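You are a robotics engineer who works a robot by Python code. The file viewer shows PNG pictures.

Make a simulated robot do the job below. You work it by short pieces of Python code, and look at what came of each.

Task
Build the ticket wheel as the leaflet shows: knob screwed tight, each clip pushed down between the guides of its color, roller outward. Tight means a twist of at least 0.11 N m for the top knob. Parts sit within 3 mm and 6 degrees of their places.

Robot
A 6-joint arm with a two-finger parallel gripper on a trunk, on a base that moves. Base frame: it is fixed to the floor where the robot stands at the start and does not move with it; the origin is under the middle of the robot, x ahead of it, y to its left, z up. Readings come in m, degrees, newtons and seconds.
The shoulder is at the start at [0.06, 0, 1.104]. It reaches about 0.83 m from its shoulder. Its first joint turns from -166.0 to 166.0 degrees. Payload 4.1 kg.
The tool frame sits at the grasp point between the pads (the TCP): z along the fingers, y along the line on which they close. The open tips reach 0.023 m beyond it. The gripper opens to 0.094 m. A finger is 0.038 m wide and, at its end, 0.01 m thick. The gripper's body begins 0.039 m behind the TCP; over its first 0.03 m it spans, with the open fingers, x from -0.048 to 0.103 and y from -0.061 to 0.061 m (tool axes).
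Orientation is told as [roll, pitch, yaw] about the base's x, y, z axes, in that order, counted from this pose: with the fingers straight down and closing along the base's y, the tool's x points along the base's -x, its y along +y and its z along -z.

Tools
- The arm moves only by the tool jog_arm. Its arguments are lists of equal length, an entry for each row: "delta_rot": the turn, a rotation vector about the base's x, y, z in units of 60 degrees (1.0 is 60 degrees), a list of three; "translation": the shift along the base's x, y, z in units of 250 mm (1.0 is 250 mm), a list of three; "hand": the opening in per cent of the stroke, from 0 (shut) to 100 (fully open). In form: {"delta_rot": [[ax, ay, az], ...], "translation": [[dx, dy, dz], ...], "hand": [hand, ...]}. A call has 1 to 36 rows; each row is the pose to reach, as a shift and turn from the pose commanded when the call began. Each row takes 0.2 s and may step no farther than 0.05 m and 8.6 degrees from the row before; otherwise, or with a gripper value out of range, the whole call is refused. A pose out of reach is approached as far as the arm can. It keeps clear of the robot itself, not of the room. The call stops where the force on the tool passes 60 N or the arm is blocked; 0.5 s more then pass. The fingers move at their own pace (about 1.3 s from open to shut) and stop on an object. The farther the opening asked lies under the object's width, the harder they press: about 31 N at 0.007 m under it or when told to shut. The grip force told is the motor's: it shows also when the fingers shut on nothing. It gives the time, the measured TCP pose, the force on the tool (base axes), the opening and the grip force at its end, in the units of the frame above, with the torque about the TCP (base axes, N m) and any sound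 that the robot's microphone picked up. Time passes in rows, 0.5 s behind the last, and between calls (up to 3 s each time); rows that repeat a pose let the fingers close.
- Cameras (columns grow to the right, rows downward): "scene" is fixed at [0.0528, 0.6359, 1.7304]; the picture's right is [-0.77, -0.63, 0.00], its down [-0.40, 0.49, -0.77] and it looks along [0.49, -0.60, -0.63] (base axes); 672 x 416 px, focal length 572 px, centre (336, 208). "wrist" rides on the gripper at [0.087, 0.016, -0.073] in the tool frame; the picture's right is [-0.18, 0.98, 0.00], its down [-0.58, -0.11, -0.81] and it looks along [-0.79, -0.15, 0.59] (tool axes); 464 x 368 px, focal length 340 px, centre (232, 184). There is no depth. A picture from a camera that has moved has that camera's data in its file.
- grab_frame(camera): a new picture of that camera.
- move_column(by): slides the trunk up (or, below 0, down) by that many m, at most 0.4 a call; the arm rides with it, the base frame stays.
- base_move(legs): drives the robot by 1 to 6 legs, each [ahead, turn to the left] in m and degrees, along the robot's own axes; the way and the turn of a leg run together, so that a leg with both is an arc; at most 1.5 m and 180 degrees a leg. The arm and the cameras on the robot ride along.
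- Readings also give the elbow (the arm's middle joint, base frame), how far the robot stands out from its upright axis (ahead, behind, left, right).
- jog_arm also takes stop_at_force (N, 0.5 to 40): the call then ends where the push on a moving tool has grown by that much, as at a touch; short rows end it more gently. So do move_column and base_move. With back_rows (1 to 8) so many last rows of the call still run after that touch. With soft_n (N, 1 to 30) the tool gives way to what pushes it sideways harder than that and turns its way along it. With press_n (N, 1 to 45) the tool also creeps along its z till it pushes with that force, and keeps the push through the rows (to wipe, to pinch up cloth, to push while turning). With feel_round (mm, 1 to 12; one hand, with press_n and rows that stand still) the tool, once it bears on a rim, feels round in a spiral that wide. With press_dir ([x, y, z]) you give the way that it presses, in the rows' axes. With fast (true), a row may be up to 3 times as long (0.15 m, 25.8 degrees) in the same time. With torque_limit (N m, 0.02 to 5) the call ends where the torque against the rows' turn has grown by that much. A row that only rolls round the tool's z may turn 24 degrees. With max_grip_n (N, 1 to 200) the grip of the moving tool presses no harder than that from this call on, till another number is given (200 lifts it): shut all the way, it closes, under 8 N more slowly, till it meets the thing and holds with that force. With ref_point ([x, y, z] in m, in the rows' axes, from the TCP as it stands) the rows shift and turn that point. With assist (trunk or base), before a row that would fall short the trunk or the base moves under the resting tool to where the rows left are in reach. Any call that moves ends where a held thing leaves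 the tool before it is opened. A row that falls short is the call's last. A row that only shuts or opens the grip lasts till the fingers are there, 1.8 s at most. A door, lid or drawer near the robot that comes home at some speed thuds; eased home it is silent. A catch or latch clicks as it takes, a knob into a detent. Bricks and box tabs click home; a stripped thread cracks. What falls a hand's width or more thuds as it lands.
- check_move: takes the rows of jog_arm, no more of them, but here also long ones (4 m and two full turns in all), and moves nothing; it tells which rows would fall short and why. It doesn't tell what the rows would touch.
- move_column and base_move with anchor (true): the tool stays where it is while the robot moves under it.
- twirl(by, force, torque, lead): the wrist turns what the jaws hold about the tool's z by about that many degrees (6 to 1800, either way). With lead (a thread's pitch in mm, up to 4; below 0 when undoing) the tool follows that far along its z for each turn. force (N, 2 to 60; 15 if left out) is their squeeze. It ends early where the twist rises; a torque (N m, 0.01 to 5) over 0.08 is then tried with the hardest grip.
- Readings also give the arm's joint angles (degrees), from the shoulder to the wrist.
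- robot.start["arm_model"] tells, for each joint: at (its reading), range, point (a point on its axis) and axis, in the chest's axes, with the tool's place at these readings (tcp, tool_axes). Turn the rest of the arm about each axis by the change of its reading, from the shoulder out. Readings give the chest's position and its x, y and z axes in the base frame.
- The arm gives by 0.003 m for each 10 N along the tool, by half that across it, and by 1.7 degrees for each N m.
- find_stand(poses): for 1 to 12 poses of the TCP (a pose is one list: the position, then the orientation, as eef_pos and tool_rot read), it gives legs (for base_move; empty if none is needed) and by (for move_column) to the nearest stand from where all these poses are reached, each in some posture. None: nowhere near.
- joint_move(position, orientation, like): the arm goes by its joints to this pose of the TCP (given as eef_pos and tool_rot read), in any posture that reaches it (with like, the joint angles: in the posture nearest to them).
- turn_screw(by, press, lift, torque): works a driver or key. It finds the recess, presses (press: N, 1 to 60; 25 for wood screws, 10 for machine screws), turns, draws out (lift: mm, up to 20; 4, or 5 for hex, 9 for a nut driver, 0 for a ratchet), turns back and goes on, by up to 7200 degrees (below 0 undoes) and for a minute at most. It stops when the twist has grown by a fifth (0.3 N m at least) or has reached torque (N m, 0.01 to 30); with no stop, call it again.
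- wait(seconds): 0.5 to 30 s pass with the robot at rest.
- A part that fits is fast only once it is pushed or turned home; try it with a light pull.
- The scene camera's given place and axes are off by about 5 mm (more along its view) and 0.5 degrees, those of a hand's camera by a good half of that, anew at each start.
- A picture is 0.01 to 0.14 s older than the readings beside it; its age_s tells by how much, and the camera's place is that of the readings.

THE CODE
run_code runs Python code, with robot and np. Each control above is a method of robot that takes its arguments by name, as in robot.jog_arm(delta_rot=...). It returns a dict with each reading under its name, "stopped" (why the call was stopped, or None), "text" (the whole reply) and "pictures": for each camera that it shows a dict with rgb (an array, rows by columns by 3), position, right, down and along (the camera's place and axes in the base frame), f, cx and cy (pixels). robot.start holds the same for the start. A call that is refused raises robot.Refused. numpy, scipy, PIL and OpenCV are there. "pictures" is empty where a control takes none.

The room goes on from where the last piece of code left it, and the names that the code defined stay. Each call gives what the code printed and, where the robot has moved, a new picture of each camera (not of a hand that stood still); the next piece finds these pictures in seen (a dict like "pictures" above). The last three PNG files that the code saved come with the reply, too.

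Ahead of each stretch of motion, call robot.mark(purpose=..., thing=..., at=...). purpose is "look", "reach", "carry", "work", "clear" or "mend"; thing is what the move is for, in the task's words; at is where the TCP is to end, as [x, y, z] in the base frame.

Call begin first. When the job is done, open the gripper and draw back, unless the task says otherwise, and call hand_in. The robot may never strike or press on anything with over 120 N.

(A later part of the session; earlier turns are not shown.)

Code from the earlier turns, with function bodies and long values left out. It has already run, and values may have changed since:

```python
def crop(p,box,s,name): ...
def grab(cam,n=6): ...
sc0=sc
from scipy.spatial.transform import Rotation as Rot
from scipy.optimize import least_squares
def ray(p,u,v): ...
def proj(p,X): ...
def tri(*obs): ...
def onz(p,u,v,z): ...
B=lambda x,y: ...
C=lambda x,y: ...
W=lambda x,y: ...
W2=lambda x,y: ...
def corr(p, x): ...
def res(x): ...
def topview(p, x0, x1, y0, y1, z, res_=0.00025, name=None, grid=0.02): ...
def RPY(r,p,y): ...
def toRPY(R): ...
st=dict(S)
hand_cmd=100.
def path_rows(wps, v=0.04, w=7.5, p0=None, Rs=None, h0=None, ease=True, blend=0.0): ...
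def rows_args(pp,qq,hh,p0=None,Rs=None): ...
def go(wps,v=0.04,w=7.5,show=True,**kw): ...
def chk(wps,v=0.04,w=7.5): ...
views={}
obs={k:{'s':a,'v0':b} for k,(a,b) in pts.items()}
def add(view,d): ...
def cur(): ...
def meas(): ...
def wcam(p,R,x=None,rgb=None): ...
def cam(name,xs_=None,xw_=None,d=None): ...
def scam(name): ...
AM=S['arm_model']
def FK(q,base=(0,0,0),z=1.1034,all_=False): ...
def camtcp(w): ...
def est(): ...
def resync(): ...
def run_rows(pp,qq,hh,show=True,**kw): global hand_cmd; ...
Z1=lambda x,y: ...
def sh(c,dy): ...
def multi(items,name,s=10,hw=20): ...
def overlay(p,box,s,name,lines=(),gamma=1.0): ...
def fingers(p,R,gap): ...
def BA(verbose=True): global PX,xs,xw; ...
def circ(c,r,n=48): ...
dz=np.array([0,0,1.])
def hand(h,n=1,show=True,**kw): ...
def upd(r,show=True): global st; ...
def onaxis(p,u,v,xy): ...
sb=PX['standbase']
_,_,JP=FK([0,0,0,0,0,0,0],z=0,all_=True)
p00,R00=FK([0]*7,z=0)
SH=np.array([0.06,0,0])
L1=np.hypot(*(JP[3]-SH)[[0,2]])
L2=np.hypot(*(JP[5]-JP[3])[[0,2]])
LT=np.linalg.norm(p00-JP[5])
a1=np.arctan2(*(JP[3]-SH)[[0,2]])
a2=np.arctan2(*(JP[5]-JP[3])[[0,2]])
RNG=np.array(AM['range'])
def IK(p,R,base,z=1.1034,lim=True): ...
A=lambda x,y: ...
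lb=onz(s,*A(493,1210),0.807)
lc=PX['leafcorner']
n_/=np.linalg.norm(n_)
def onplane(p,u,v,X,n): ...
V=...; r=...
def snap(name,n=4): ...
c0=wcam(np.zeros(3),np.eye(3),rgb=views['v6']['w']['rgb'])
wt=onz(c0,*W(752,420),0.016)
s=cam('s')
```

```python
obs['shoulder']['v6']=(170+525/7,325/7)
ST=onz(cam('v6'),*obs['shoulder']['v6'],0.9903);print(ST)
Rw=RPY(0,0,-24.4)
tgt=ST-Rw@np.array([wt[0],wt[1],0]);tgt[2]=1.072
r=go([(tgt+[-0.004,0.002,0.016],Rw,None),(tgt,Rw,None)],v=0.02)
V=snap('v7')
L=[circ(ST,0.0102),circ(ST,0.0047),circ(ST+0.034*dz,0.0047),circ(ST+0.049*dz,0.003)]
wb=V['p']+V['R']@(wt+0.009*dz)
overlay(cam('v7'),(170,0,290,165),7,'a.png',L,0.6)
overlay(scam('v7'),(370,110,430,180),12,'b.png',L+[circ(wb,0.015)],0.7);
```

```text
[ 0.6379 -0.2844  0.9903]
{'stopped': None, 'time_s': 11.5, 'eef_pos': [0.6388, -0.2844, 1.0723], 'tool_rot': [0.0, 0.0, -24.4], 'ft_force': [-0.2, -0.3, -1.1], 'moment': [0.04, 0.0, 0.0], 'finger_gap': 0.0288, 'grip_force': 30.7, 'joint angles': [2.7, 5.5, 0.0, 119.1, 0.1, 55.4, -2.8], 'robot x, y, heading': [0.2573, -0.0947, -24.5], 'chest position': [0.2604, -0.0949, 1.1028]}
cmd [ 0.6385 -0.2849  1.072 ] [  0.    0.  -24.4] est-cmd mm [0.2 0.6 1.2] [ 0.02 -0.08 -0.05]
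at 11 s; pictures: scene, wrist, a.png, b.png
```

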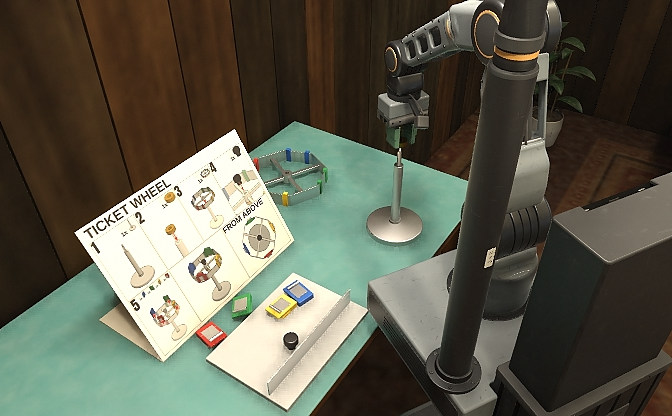

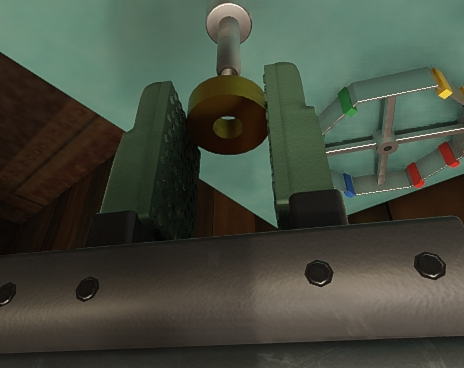

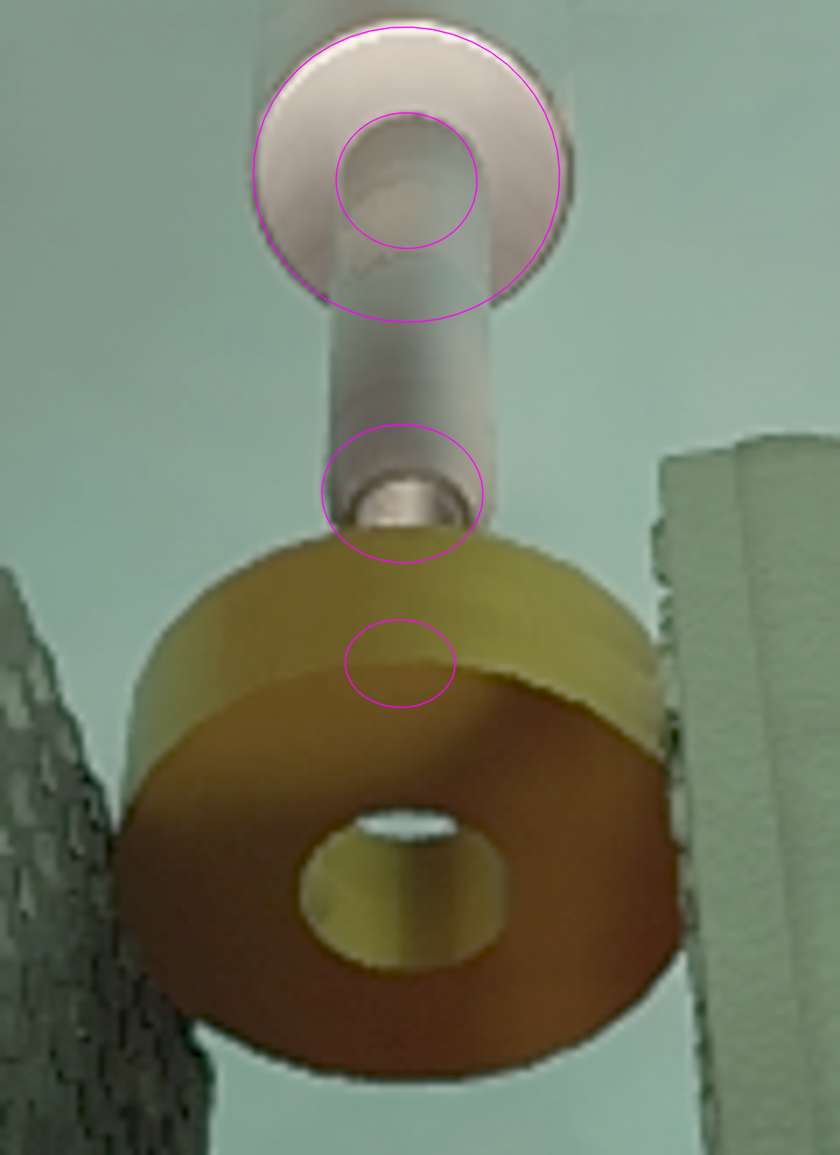

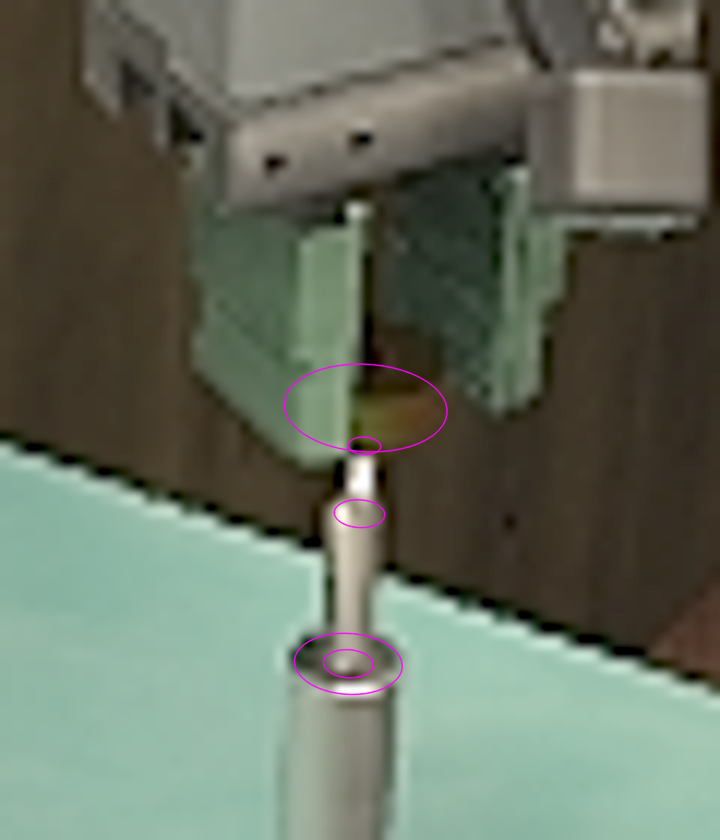

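```python
p,R=cur();p[2]=1.011
r=go([(p,None,None)],v=0.005,stop_at_force=4)
V=snap('v8');overlay(cam('v8'),(140,40,320,230),5,'a.png',L,0.6);
```

```text
{'stopped': "stopped in row 6: the force on the tool changed by as much as was asked; the commanded pose now lies on the row's line, as far along as the tool got", 'time_s': 13.2, 'eef_pos': [0.6386, -0.2858, 1.0531], 'tool_rot': [0.0, 0.1, -24.4], 'ft_force': [-0.4, 0.2, -0.6], 'moment': [-0.01, 0.03, 0.0], 'finger_gap': 0.0288, 'grip_force': 31.0, 'joint angles': [2.8, 7.5, 0.0, 120.5, 0.2, 52.1, -2.9], 'robot x, y, heading': [0.2573, -0.0947, -24.5], 'chest position': [0.2605, -0.095, 1.1027], 'stopped in row 6': "the force on the tool changed by as much as was asked; the commanded pose now lies on the row's line, as far along as the tool got"}

resync [ 0.6393 -0.2859  1.0522] [  0.1304  -0.011  -24.341 ]
cmd [ 0.6393 -0.2859  1.0522] [  0.13  -0.01 -24.34] est-cmd mm [0. 0. 0.] [0. 0. 0.]
at 13 s; pictures: scene, wrist, a.png
```

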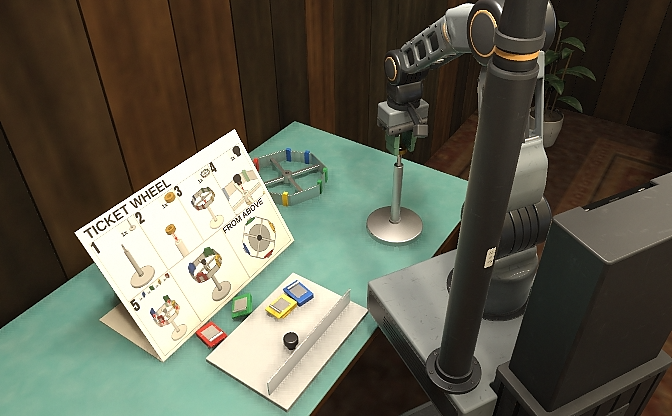

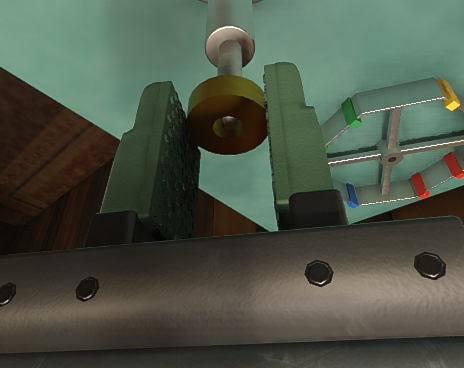

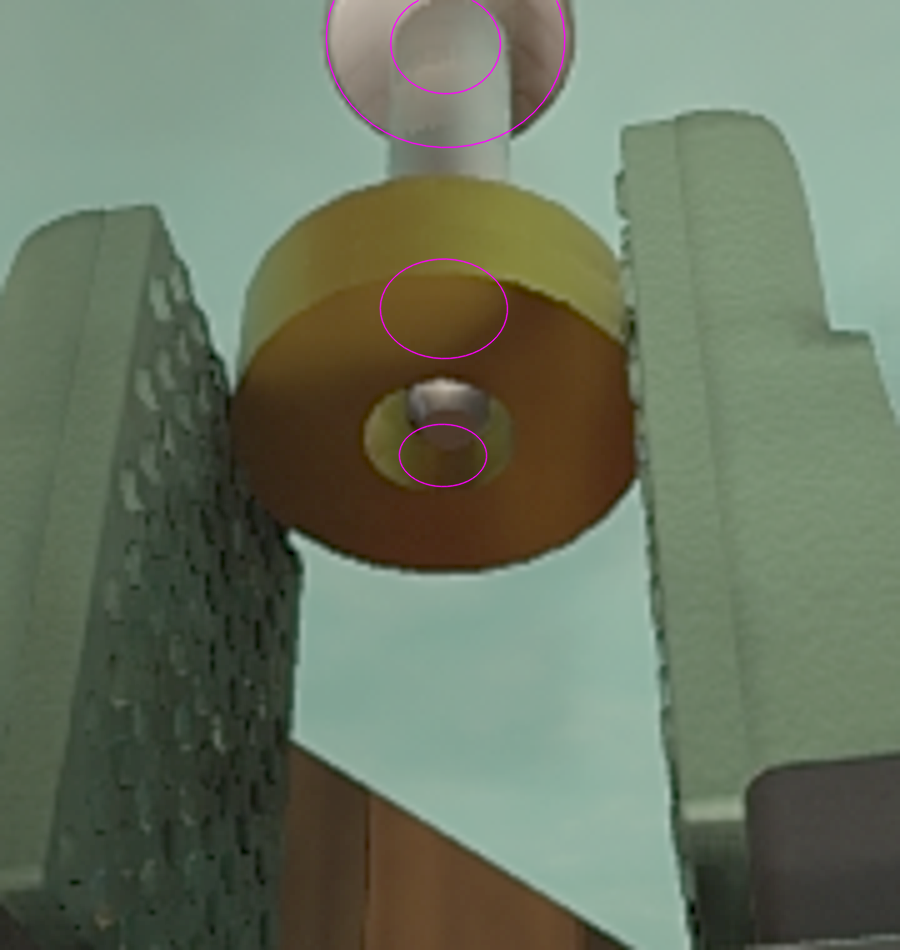

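```python
def upd(r,show=True):
    global st
    st={**st,**r}
    if show: print({k:v for k,v in r.items() if not k.startswith('stopped in') and k not in ('pictures','text','chest axes','stands out','elbow','arm_model','trunk travel left (down, up)',"joints allow a turn about the tool's z of",'robot x, y, heading')})
    return r
p,R=cur();p+=np.array([-0.0005,0.0012,0.0003])
zs=[0,0,-0.002,-0.005,-0.01,-0.015,-0.02,-0.025,-0.03,-0.034,-0.037,-0.04]
r=run_rows(np.array([p+z*dz for z in zs]),np.array([R]*len(zs)),np.full(len(zs),hand_cmd),stop_at_force=4)
V=snap('v9');overlay(cam('v9'),(140,40,320,230),5,'a.png',L,0.6);
```

```text
{'stopped': "stopped in row 5: the force on the tool changed by as much as was asked; the commanded pose now lies on the row's line, as far along as the tool got", 'time_s': 14.6, 'eef_pos': [0.639, -0.284, 1.0516], 'tool_rot': [0.0, 0.1, -24.4], 'ft_force': [0.5, -0.9, 0.7], 'moment': [-0.03, -0.05, -0.03], 'finger_gap': 0.0288, 'grip_force': 31.6, 'joint angles': [2.6, 7.5, 0.0, 120.8, 0.1, 51.8, -2.7], 'chest position': [0.2606, -0.0951, 1.1028]}

resync [ 0.6392 -0.2842  1.0511] [  0.0879  -0.0195 -24.3933]
cmd [ 0.6392 -0.2842  1.0511] [  0.09  -0.02 -24.39] est-cmd mm [0. 0. 0.] [0. 0. 0.]
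at 15 s; pictures: scene, wrist, a.png
```

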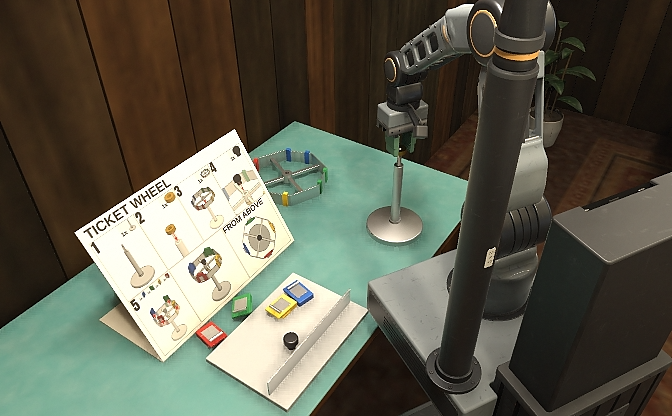

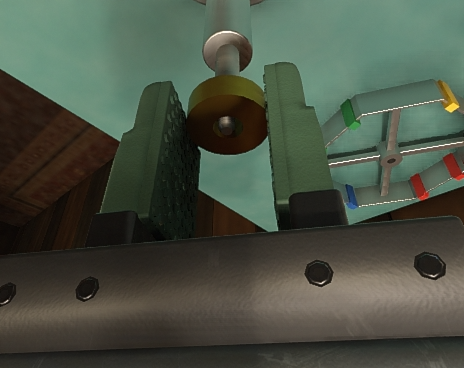

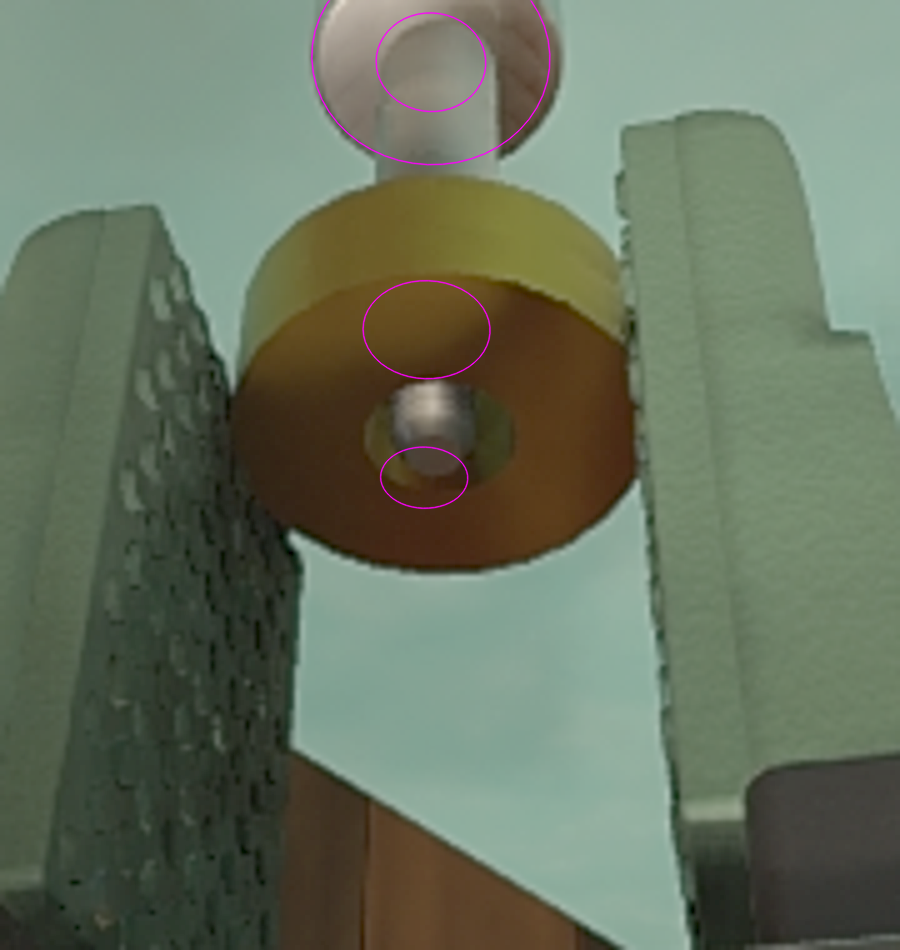

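```python
r=hand(hand_cmd,3,press_n=6,feel_round=1.5)
print(r['text'])
V=snap('v10');overlay(cam('v10'),(140,40,320,230),5,'a.png',L,0.6);
```

```text
{'stopped': 'stopped in row 3: it sank and bears again, or is held from two sides; the commanded pose is now the measured one', 'time_s': 32.4, 'eef_pos': [0.64, -0.2849, 1.0181], 'tool_rot': [0.2, 0.6, -23.9], 'ft_force': [-2.2, 1.6, 0.1], 'mean force': [-0.29, -0.69, 4.17], 'moment': [0.07, 0.0, 0.01], 'finger_gap': 0.0288, 'grip_force': 31.0, 'joint angles': [2.8, 11.6, 0.0, 122.4, 0.4, 46.6, -3.7], 'the tool went since the first touch': [0.0003, -0.0009, 0.0001], 'chest position': [0.2604, -0.0948, 1.1027]}

resync [ 0.6389 -0.2841  1.0173] [  0.2781   0.4664 -23.863 ]
cmd [ 0.6389 -0.2841  1.0173] [  0.28   0.47 -23.86] est-cmd mm [0. 0. 0.] [0. 0. 0.]
time_s: 32.4
eef_pos: [0.64, -0.2849, 1.0181]
tool_rot: [0.2, 0.6, -23.9]
ft_force: [-2.2, 1.6, 0.1]
mean force: [-0.29, -0.69, 4.17]
moment: [0.07, 0.0, 0.01]
finger_gap: 0.0288
grip_force: 31.0
joint angles: [2.8, 11.6, 0.0, 122.4, 0.4, 46.6, -3.7]
elbow: [0.4043, -0.1621, 1.4054]
joints allow a turn about the tool's z of: [170.0, -170.0]
the tool went since the first touch: [0.0003, -0.0009, 0.0001]
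trunk travel left (down, up): [-0.534, 0.056]
robot x, y, heading: [0.2574, -0.0947, -24.5]
stands out: [0.472, 0.263, 0.27, 0.268]
chest position: [0.2604, -0.0948, 1.1027]
chest axes: [[0.9108, -0.4129, 0.0004], [0.4129, 0.9108, -0.0002], [-0.0003, 0.0003, 1.0]]
stopped in row 3: it sank and bears again, or is held from two sides; the commanded pose is now the measured one
at 32 s; pictures: scene, wrist, a.png
```

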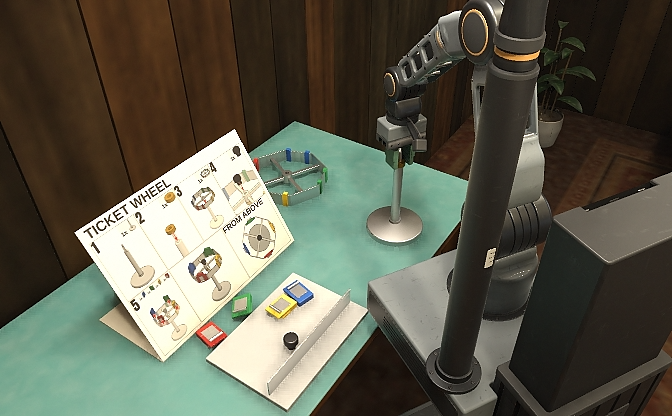

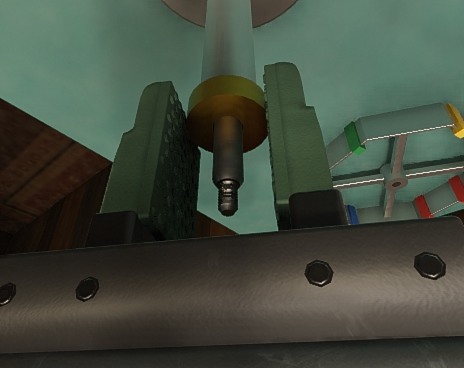

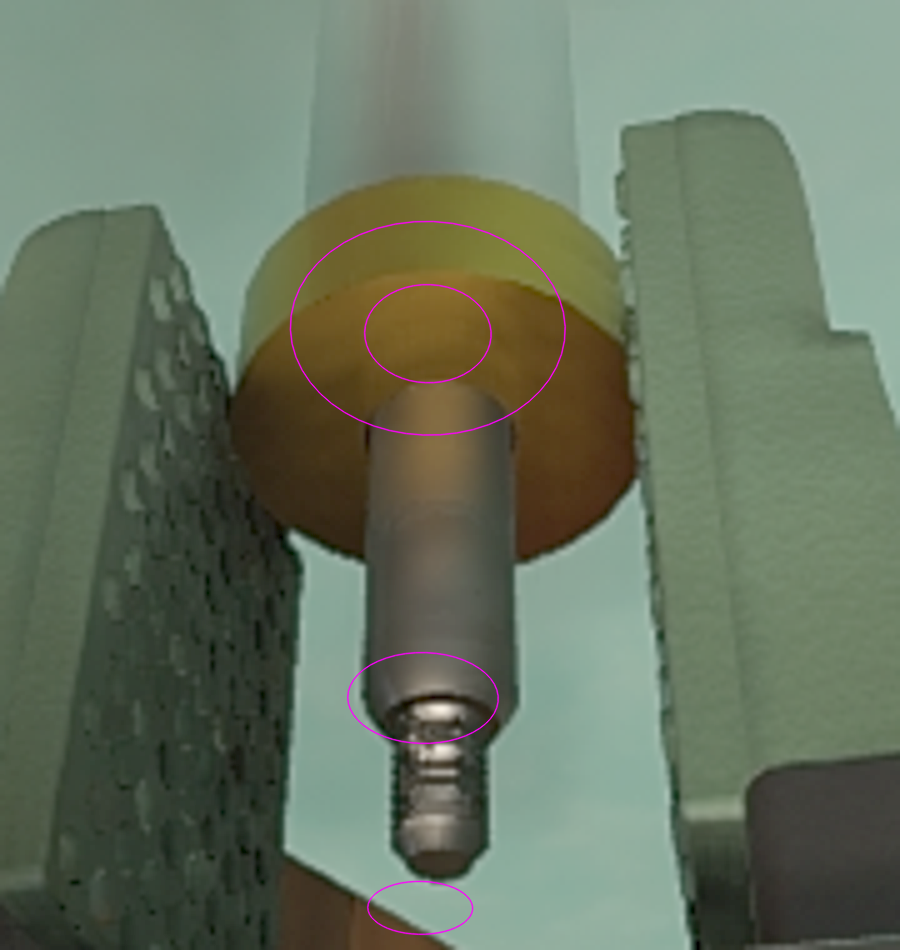

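```python
c=cam('v10');V=views['v10'];ax=V['p']+V['R']@np.array([0.0007,0.0002,0.02]);print(ax)
ST=np.array([0.6383,-0.2838,0.9922])
for uv in [(441,864),(441,722),(441,696),(441,435)]: print(onaxis(c,140+uv[0]/5,40+uv[1]/5,ST[:2]))
crop(views['v6']['w'],(314,65,464,200),8,'a.png')
crop(views['v10']['w'],(324,95,464,230),8,'b.png')
crop(views['v0']['w'],(135,170,240,245),12,'c.png')
```

```text
[ 0.6382 -0.2835  0.9973]
[ 0.6386 -0.2834  1.0363]
[ 0.6385 -0.2835  1.0261]
[ 0.6385 -0.2835  1.024 ]
[ 0.6385 -0.2836  1.0009]
at 32 s; pictures: a.png, b.png, c.png
```

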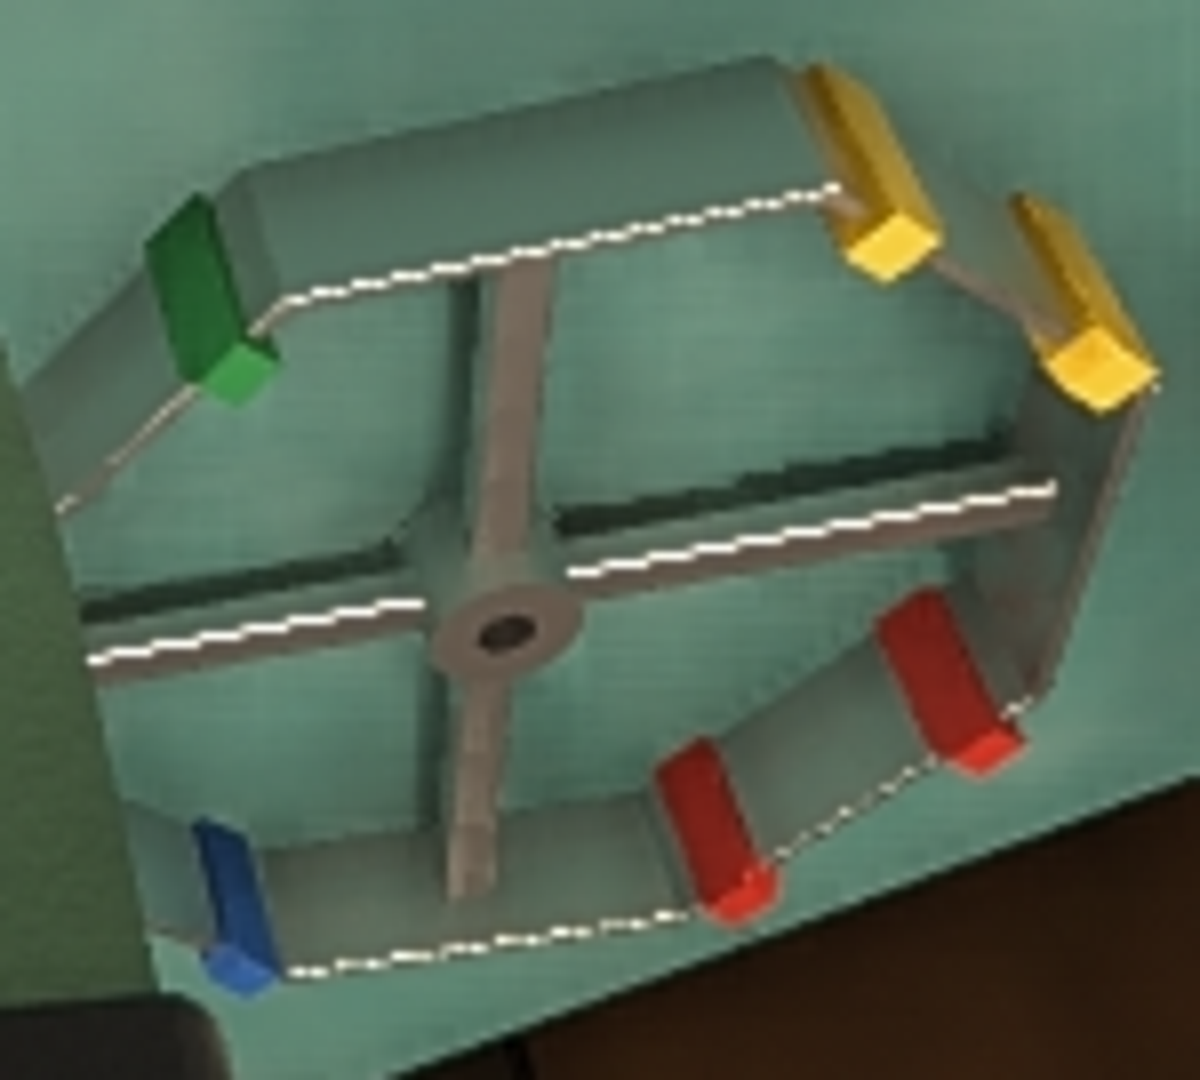

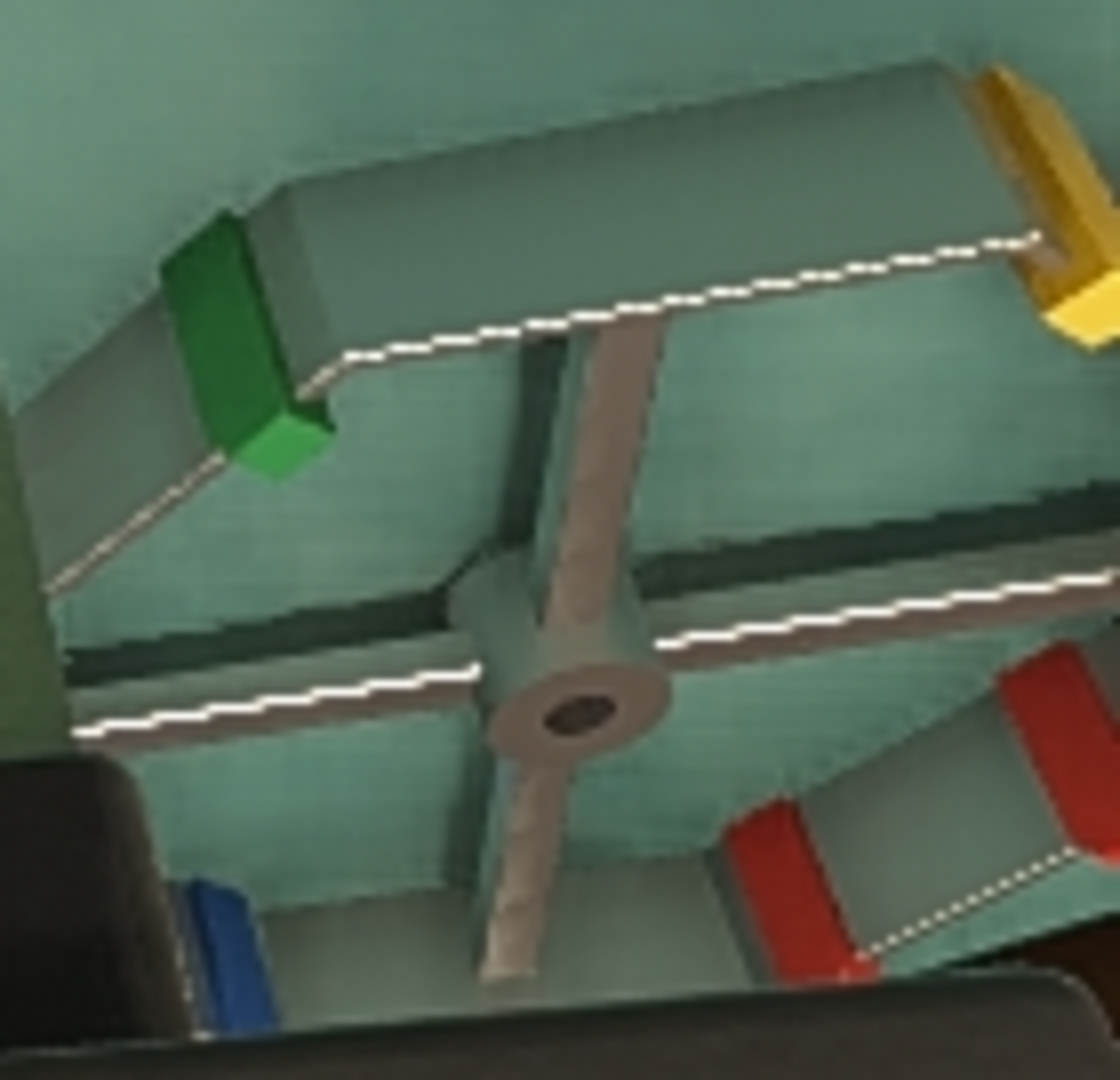

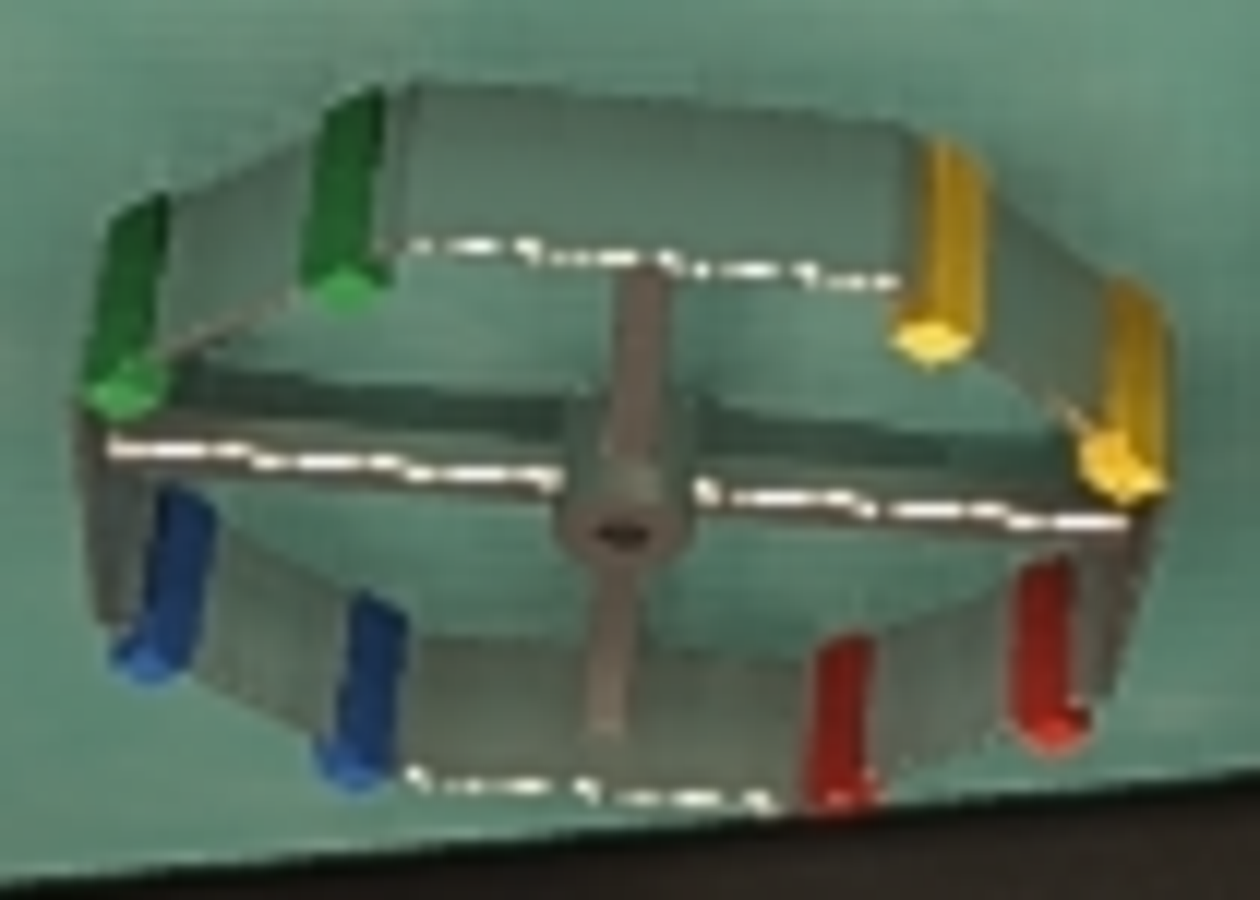

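```python
def base_now():
    ax=np.array(st['chest axes']);return (st['chest position'][0],st['chest position'][1],np.degrees(np.arctan2(ax[0][1],ax[0][0])))
def tool_on_clip(o,es,en,al,s0=0.005,n0=0.0015):
    a=np.radians(al);z=-np.cos(a)*en+np.sin(a)*es;x=np.cos(a)*es+np.sin(a)*en;R=np.stack([x,np.cross(z,x),z],1)
    return o+s0*es+n0*en-R@np.array([-0.019,0,0.023]),R
def uv_(phi): return np.array([np.cos(np.radians(phi)),np.sin(np.radians(phi)),0])
def ins_pose(phi,al,up=0,s0=0.005):
    return tool_on_clip(np.r_[ST[:2],1.051+up]+0.09*uv_(phi),-dz,uv_(phi),al,s0)
b0=base_now();print(b0)
for back in (0,0.05,0.1,0.15,0.2,0.25):
    b=(*(np.array(b0[:2])-back*uv_(b0[2])[:2]),b0[2]);print('back',back)
    for zc in (1.103,1.155):
      for al in (5,20,40,55):
        s_=''
        for d in range(-180,181,10):
            ok=[]
            for up in (0,0.045):
                q=IK(*ins_pose(180-26+d,al,up),b,zc);ok.append({np.sign(x[5]) for x in q})
            o=ok[0]&ok[1];s_+=('|' if d%90==0 else '')+('B' if len(o)==2 else '+' if 1 in o else '-' if -1 in o else '.')
        print(zc,'%2d'%al,s_)
    for nm,o,h,al in (('red',[0.75,0.228,0.805],-5,15),('green',[0.755,0.118,0.805],-48,25),('yel',[0.663,0.062,0.812],-92,45),('blue',[0.635,0.042,0.812],173,38)):
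        print(nm,[q.round() for q in IK(*tool_on_clip(np.array(o),-uv_(h),dz,al),b)])
```

```text
(0.2604, -0.0948, np.float64(-24.386579833144165))
back 0
1.103  5 |........B|BBBBB....|.....BBBB|B........|.
1.103 20 |.......BB|BBBBB....|.....BBBB|BBB......|.
1.103 40 |.....BBBB|BBBBB....|.....BBBB|BBBBB....|.
1.103 55 |..+++BBBB|BBBBB....|....BBBBB|BBBBB+++.|.
1.155  5 |........B|BBBB-....|.....-BBB|BB.......|.
1.155 20 |......BBB|BBBBB....|.....BBBB|BBB......|.
1.155 40 |...+BBBBB|BBBBB....|.....BBBB|BBBBBB+..|.
1.155 55 |..+++BBBB|BBBBB....|.....BBBB|BBBBB+++.|.
red [array([-61.,  66.,   0.,  65.,  11.,  61.,  35.])]
green [array([-46.,  58.,   0.,  85.,  31.,  51.,  47.]), array([ -46.,   58.,    0.,   85., -149.,  -51., -133.])]
yel [array([-34.,  46.,   0., 123.,  91.,  44.,  15.]), array([ -34.,   46.,    0.,  123.,  -89.,  -44., -165.])]
blue [array([ -63.,   40.,    0.,  138., -132.,   37.,   -3.])]
back 0.05
1.103  5 |.........|BBBBBB...|....BBBBB|B........|.
1.103 20 |........B|BBBBBB...|....BBBBB|BB.......|.
1.103 40 |......BBB|BBBBBB...|....BBBBB|BBBB.....|.
1.103 55 |...++BBBB|BBBBBBB..|...BBBBBB|BBBBB+...|.
1.155  5 |........B|BBBBB-...|....-BBBB|BB.......|.
1.155 20 |.......BB|BBBBBB...|....BBBBB|BBB......|.
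1.155 40 |.....BBBB|BBBBBB...|....BBBBB|BBBBB....|.
1.155 55 |..+++BBBB|BBBBBB...|....BBBBB|BBBBB+++.|.
red [array([-57.,  71.,   0.,  54.,  10.,  67.,  33.])]
green [array([-42.,  63.,   0.,  73.,  27.,  58.,  48.]), array([ -42.,   63.,    0.,   73., -153.,  -58., -132.])]
yel [array([-30.,  49.,   0., 114.,  81.,  45.,  24.]), array([ -30.,   49.,    0.,  114.,  -99.,  -45., -156.])]
blue [array([ -55.,   41.,    0.,  133., -137.,   33.,   -7.])]
back 0.1
1.103  5 |.........|BBBBBB...|...BBBBBB|B........|.
1.103 20 |........B|BBBBBBB..|...BBBBBB|BB.......|.
1.103 40 |.......BB|BBBBBBB..|...BBBBBB|BBB......|.
1.103 55 |......BBB|BBBBBBBBB|+BBBBBBBB|BBBB.....|.
1.155  5 |.........|BBBBB--..|...--BBBB|B........|.
1.155 20 |........B|BBBBBBB..|...BBBBBB|BB.......|.
1.155 40 |......BBB|BBBBBBB..|...BBBBBB|BBBB.....|.
1.155 55 |.....BBBB|BBBBBBBB.|..BBBBBBB|BBBBB....|.
red [array([-53.,  80.,   0.,  36.,   8.,  77.,  31.])]
green [array([-39.,  70.,   0.,  59.,  24.,  66.,  50.]), array([ -39.,   70.,    0.,   59., -156.,  -66., -130.])]
yel [array([-27.,  53.,   0., 104.,  72.,  48.,  32.]), array([ -27.,   53.,    0.,  104., -108.,  -48., -148.])]
blue [array([ -48.,   43.,    0.,  127., -141.,   29.,  -11.]), array([-48.,  43.,   0., 127.,  39., -29., 169.])]
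back 0.15
1.103  5 |.........|BBBBBBB-.|..-BBBBBB|B........|.
1.103 20 |.........|BBBBBBBB.|..BBBBBBB|B........|.
1.103 40 |........B|BBBBBBBBB|-BBBBBBBB|BB.......|.
1.103 55 |.......BB|BBBBBBBBB|+BBBBBBBB|BBB......|.
1.155  5 |.........|BBBBBB--.|..--BBBBB|B........|.
1.155 20 |........B|BBBBBBB-.|..-BBBBBB|BB.......|.
1.155 40 |.......BB|BBBBBBBBB|-BBBBBBBB|BB.......|.
1.155 55 |.......BB|BBBBBBBBB|.BBBBBBBB|BBB......|.
red []
green [array([-36.,  81.,   0.,  35.,  22.,  78.,  52.]), array([ -36.,   81.,    0.,   35., -158.,  -78., -128.])]
yel [array([-24.,  57.,   0.,  93.,  65.,  51.,  39.]), array([ -24.,   57.,    0.,   93., -115.,  -51., -141.])]
blue [array([ -42.,   45.,    0.,  119., -142.,   25.,  -15.]), array([-42.,  45.,   0., 119.,  38., -25., 165.])]
back 0.2
1.103  5 |.........|BBBBBBBB-|--BBBBBBB|B........|.
1.103 20 |.........|BBBBBBBBB|-BBBBBBBB|B........|.
1.103 40 |.........|BBBBBBBBB|-BBBBBBBB|B........|.
1.103 55 |.........|BBBBBBBBB|+BBBBBBBB|B........|.
1.155  5 |.........|BBBBBBB--|---BBBBBB|B........|.
1.155 20 |.........|BBBBBBBB-|--BBBBBBB|B........|.
1.155 40 |.........|BBBBBBBBB|-BBBBBBBB|B........|.
1.155 55 |........B|BBBBBBBBB|+BBBBBBBB|BB.......|.
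red []
green []
yel [array([-22.,  63.,   0.,  80.,  59.,  56.,  47.]), array([ -22.,   63.,    0.,   80., -121.,  -56., -133.])]
blue [array([ -37.,   48.,    0.,  111., -141.,   20.,  -21.]), array([-37.,  48.,   0., 111.,  39., -20., 159.])]
back 0.25
1.103  5 |.........|.BBBBBBB-|--BBBBBBB|.........|.
1.103 20 |.........|.BBBBBBBB|-BBBBBBBB|.........|.
1.103 40 |.........|.BBBBBBBB|-BBBBBBBB|.........|.
1.103 55 |.........|.BBBBBBBB|+BBBBBBBB|.........|.
1.155  5 |.........|.BBBBBBB-|--BBBBBBB|.........|.
1.155 20 |.........|.BBBBBBB-|--BBBBBBB|.........|.
1.155 40 |.........|.BBBBBBBB|-BBBBBBBB|.........|.
1.155 55 |.........|.BBBBBBBB|+BBBBBBBB|.........|.
red []
green []
yel [array([-20.,  70.,   0.,  64.,  53.,  62.,  54.]), array([ -20.,   70.,    0.,   64., -127.,  -62., -126.])]
blue [array([ -33.,   52.,    0.,  102., -136.,   14.,  -30.]), array([-33.,  52.,   0., 102.,  44., -14., 150.])]
at 32 s; pictures: none, as the robot has not moved
```

```python
crop(views['v5']['w'],(315,95,464,165),10,'a.png')
crop(views['v1']['w'],(290,110,370,170),16,'b.png')
crop(sc0,(190,285,262,352),16,'c.png')
```

```text
at 32 s; pictures: a.png, b.png, c.png
```

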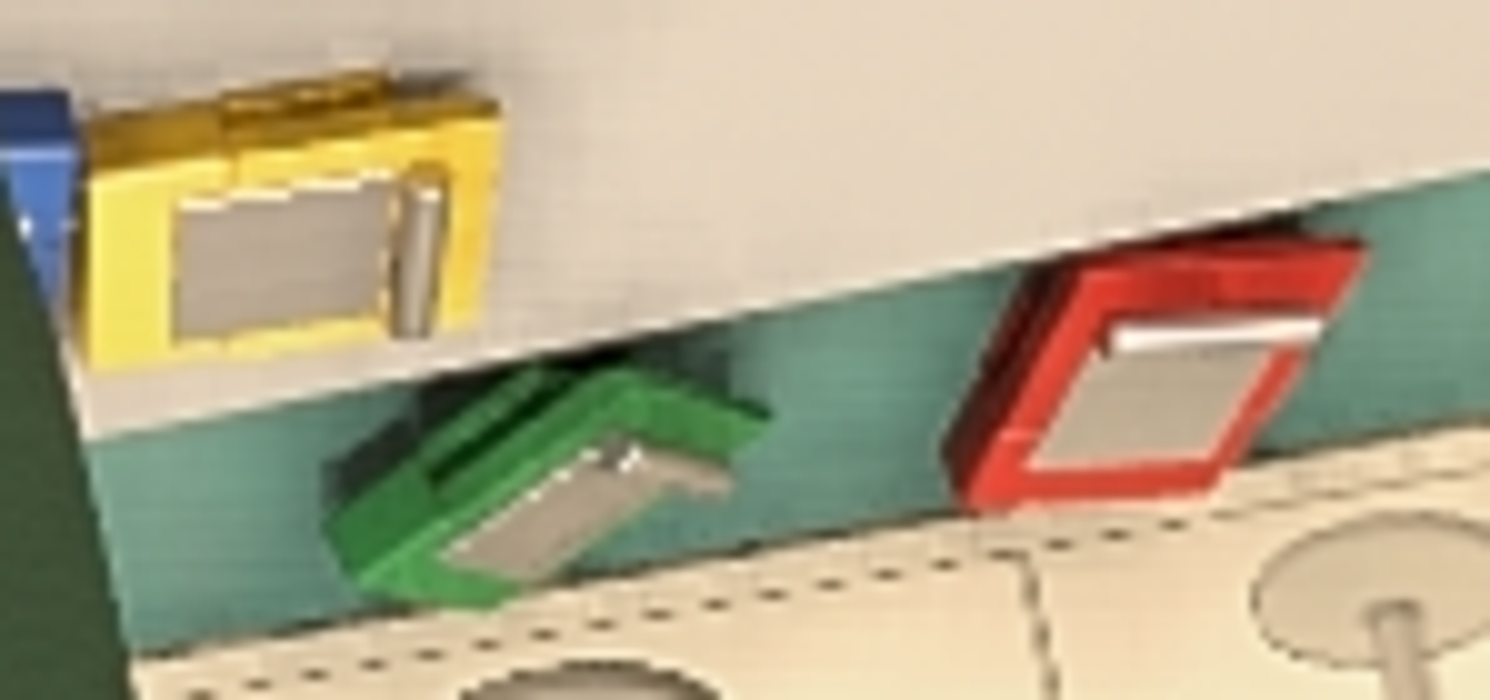

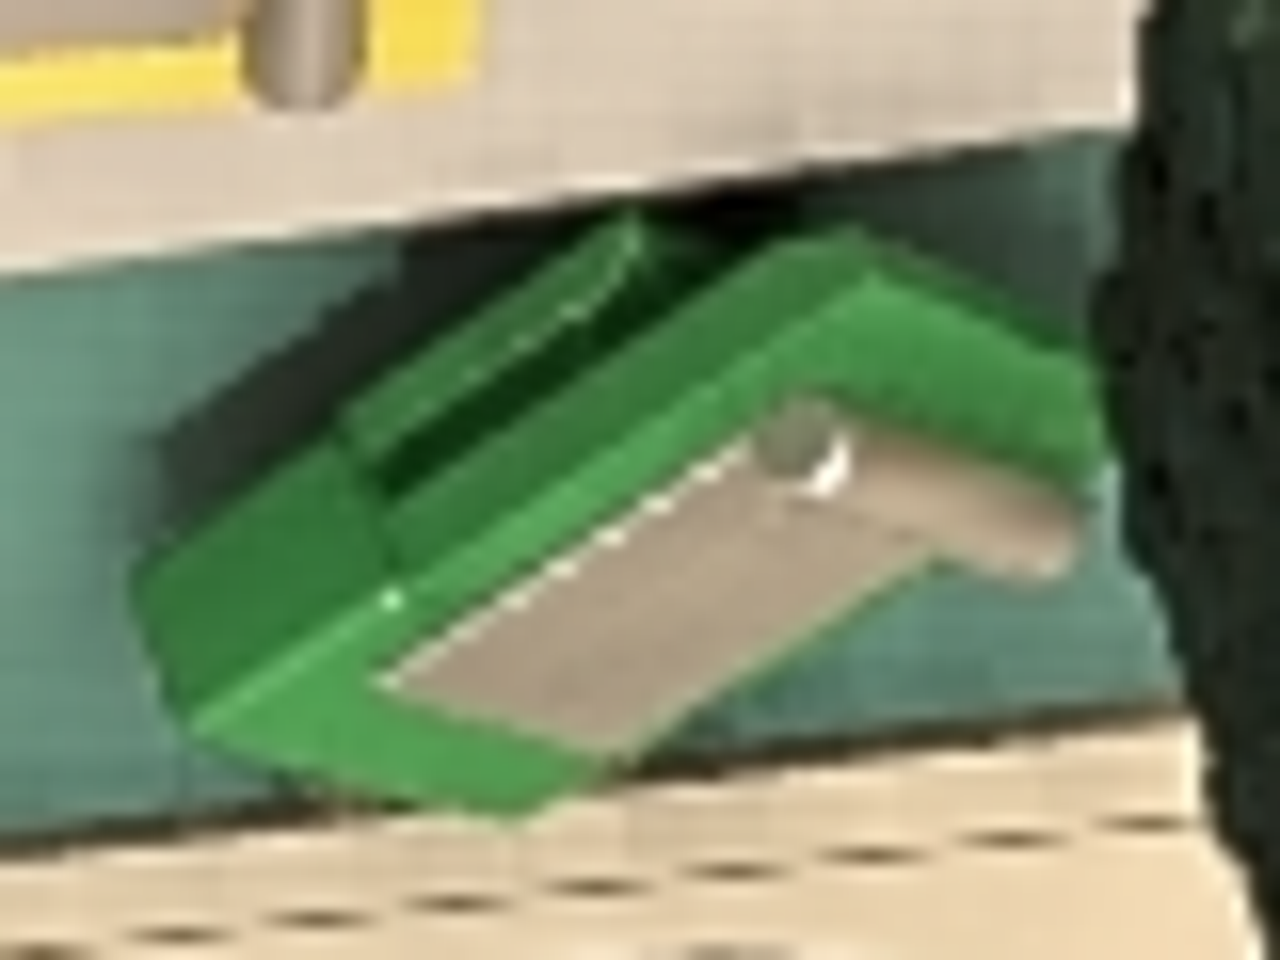

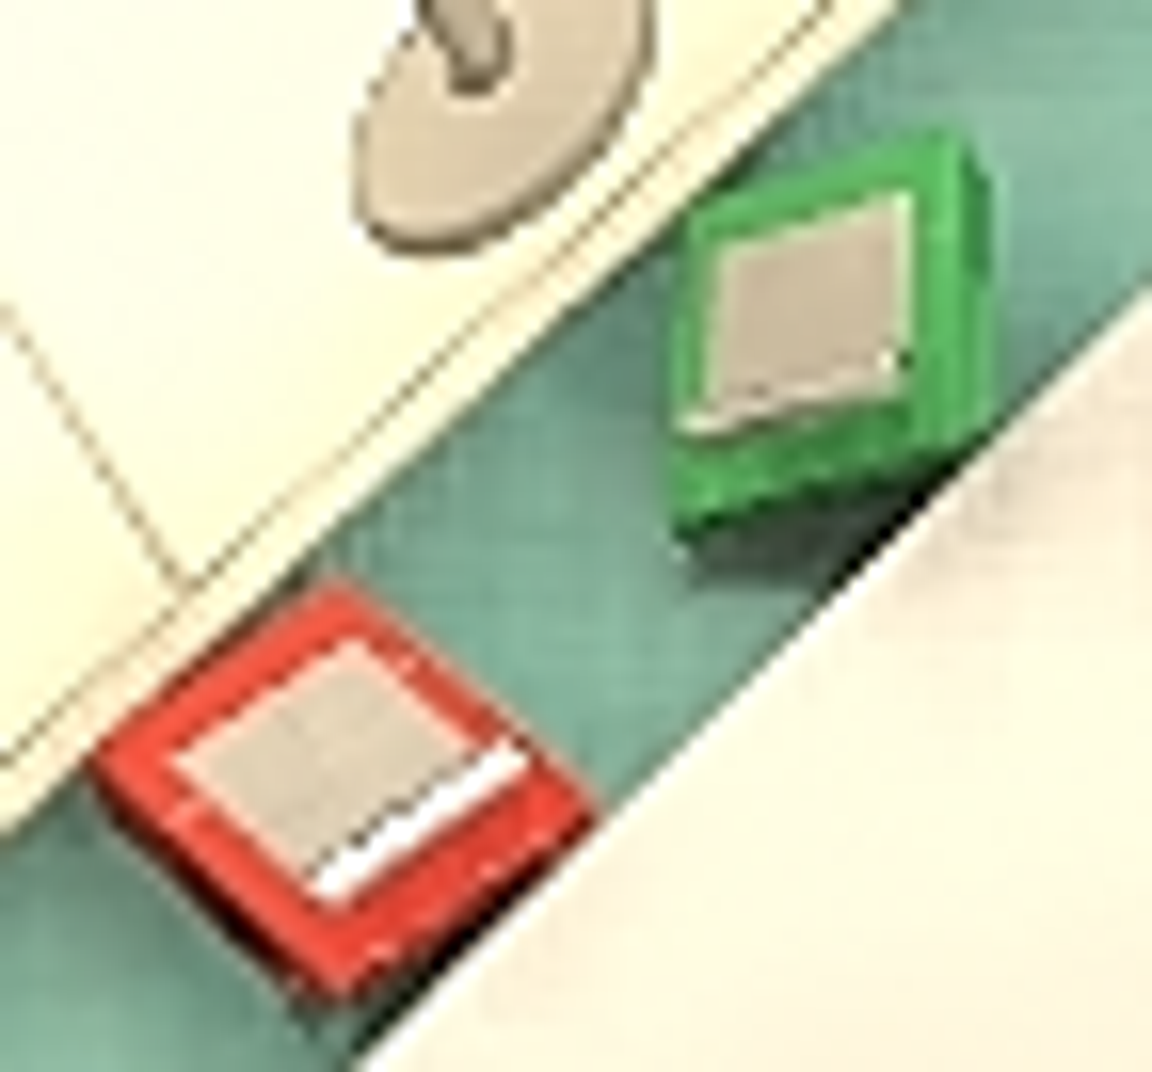

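```python
A5=lambda x,y:(315+x/10,95+y/10);B1=lambda x,y:(290+x/16,110+y/16);C0=lambda x,y:(190+x/16,285+y/16)
# named points: T top-front corner, B top-back, F foot-front, K back leg end, P plate top corner, H head seam front; +/- side
def cpt(nm,d):
    Wd,T,Lf,Lb,Hd,ps,pw,ph=d;sg=1 if nm[1]=='+' else -1
    return np.array({'T':(0.0003,sg*(Wd-0.0003),T-0.0003),'B':(0.0003,sg*(Wd-0.0003),0.0003),'F':(Lf,sg*Wd,T),'K':(Lb,sg*Wd,0),'P':(ps,sg*pw,T+ph),'H':(Hd,sg*Wd,T),'G':(Hd,sg*Wd,0)}[nm[0]])
cobs={'blue':[('v1','F-',Z1(114,758)),('v1','F+',Z1(363,766)),('v1','P-',Z1(150,545)),('v1','P+',Z1(346,548)),('v1','T-',Z1(109,468)),('v1','T+',Z1(391,478)),('v1','B-',Z1(114,409)),('v1','B+',Z1(388,421)),
 ('v2','F-',W(578,609)),('v2','F+',W(765,613)),('v2','P-',W(588,478)),('v2','P+',W(739,482)),('v2','T-',W(552,422)),('v2','T+',W(775,430)),('v2','B-',W(557,375)),('v2','B+',W(773,382))],
'yellow':[('v1','T+',Z1(402,513)),('v1','T-',Z1(414,714)),('v1','F+',Z1(803,472)),('v1','F-',Z1(779,693)),('v1','P+',Z1(487,545)),('v1','P-',Z1(491,689)),('v1','B+',Z1(398,458)),('v1','K+',Z1(701,425)),('v1','H+',Z1(539,499)),
 ('v2','T+',W(781,456)),('v2','T-',W(799,583)),('v2','B+',W(781,407)),('v2','P+',W(849,478)),('v2','P-',W(857,571)),('v2','H+',W(889,445)),
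 ('v5','F+',A5(502,117)),('v5','F-',A5(477,326)),('v5','T-',A5(84,373)),('v5','K+',A5(386,68)),('s','F-',B(481,298)),('s','F+',B(560,350)),('s','T-',B(590,203))],
'green':[('v1','T+',B1(185,733)),('v1','B+',B1(128,577)),('v1','T-',B1(518,826)),('v1','F+',B1(865,280)),('v1','P+',B1(373,686)),('v1','P-',B1(622,757)),('v1','K+',B1(628,205)),('v1','H+',B1(393,600)),
 ('v5','T+',A5(352,588)),('v5','T-',A5(492,612)),('v5','F-',A5(773,417)),('v5','P+',A5(441,559)),('v5','P-',A5(526,583)),
 ('s','T+',C0(948,125)),('s','T-',C0(686,207)),('s','F-',C0(670,520)),('s','P+',C0(912,188)),('s','P-',C0(718,248)),('v2','T+',W(989,714)),('v2','B+',W(976,668))],
'red':[('v5','T+',A5(968,515)),('v5','T-',A5(1212,492)),('v5','F-',A5(1370,248)),('v5','F+',A5(1085,266)),('v5','P+',A5(1024,470)),('v5','P-',A5(1204,458)),
 ('s','T+',C0(334,574)),('s','T-',C0(88,758)),('s','F+',C0(600,815)),('s','F-',C0(340,993)),('s','P+',C0(354,637)),('s','P-',C0(170,762)),('v2','T+',W(1379,683)),('v2','P+',W(1416,665)),('v2','B+',W(1361,642))]}
CD=np.array([0.02,0.013,0.056,0.045,0.02,0.012,0.014,0.002])
CP={'blue':np.r_[0.636,0.042,0.812,0,0,np.radians(-7)],'yellow':np.r_[0.663,0.062,0.812,0,0,np.radians(88)],'green':np.r_[0.755,0.118,0.805,0,0,np.radians(132)],'red':np.r_[0.75,0.228,0.805,0,0,np.radians(175)]}
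cR=lambda x:Rot.from_euler('xyz',x[3:6]).as_matrix()
def fitclips():
    global CD
    def res(x):
        r=[];cs={n:cam(n) for n in {a for o in cobs.values() for a,_,_ in o}}
        for i,k in enumerate(CP):
            q=x[8+6*i:14+6*i]
            for n,nm,uv in cobs[k]: r+=list((proj(cs[n],q[:3]+cR(q)@cpt(nm,x[:8]))-uv)/0.4)
            if k in('blue','yellow'): r+=list(q[3:5]/0.001)
        return np.array(r)
    o=least_squares(res,np.concatenate([CD]+list(CP.values())),loss='soft_l1',x_scale=0.01);CD=o.x[:8];print(CD,o.cost,len(o.fun))
    for i,k in enumerate(CP): CP[k]=o.x[8+6*i:14+6*i];print(k,CP[k][:3],np.degrees(CP[k][3:]).round(1))
fitclips()
def cliplines(o,R,nb=0.003,nf=0.0075):
    Wd,T,Lf,Lb,Hd,ps,pw,ph=CD
    prof=[(0,0),(0,T),(Lf,T),(Lf,nf+0.002),(Lf-0.004,nf),(Hd,nf),(Hd,nb),(Lb-0.004,nb),(Lb,0.001),(Lb,0),(0,0)]
    L=[[(s,sg*Wd,n) for s,n in prof] for sg in(-1,1)]+[[(s,-Wd,n),(s,Wd,n)] for s,n in (prof[0],prof[1],prof[2],prof[9])]+[[(0.04,-pw,T+ph),(ps,-pw,T+ph),(ps,pw,T+ph),(0.04,pw,T+ph)]]
    return [np.array(l)@R.T+o for l in L]
LL=sum([cliplines(q[:3],cR(q)) for q in CP.values()],[])
overlay(cam('v2'),(150,100,464,220),5,'a.png',LL);overlay(cam('v3'),(220,180,320,240),12,'b.png',LL,0.6);
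```

```text
[0.0198 0.0129 0.0558 0.0435 0.0195 0.0121 0.0139 0.0015] 50.293092259291605 150
blue [0.6361 0.0424 0.812 ] [ 0.   0.  -7.4]
yellow [0.6646 0.0629 0.8123] [ 0.   0.  91.3]
green [0.7527 0.1179 0.8062] [ 17.   -0.5 136.9]
red [0.7566 0.2259 0.8003] [ -0.9  -1.8 175.6]
at 32 s; pictures: a.png, b.png
```

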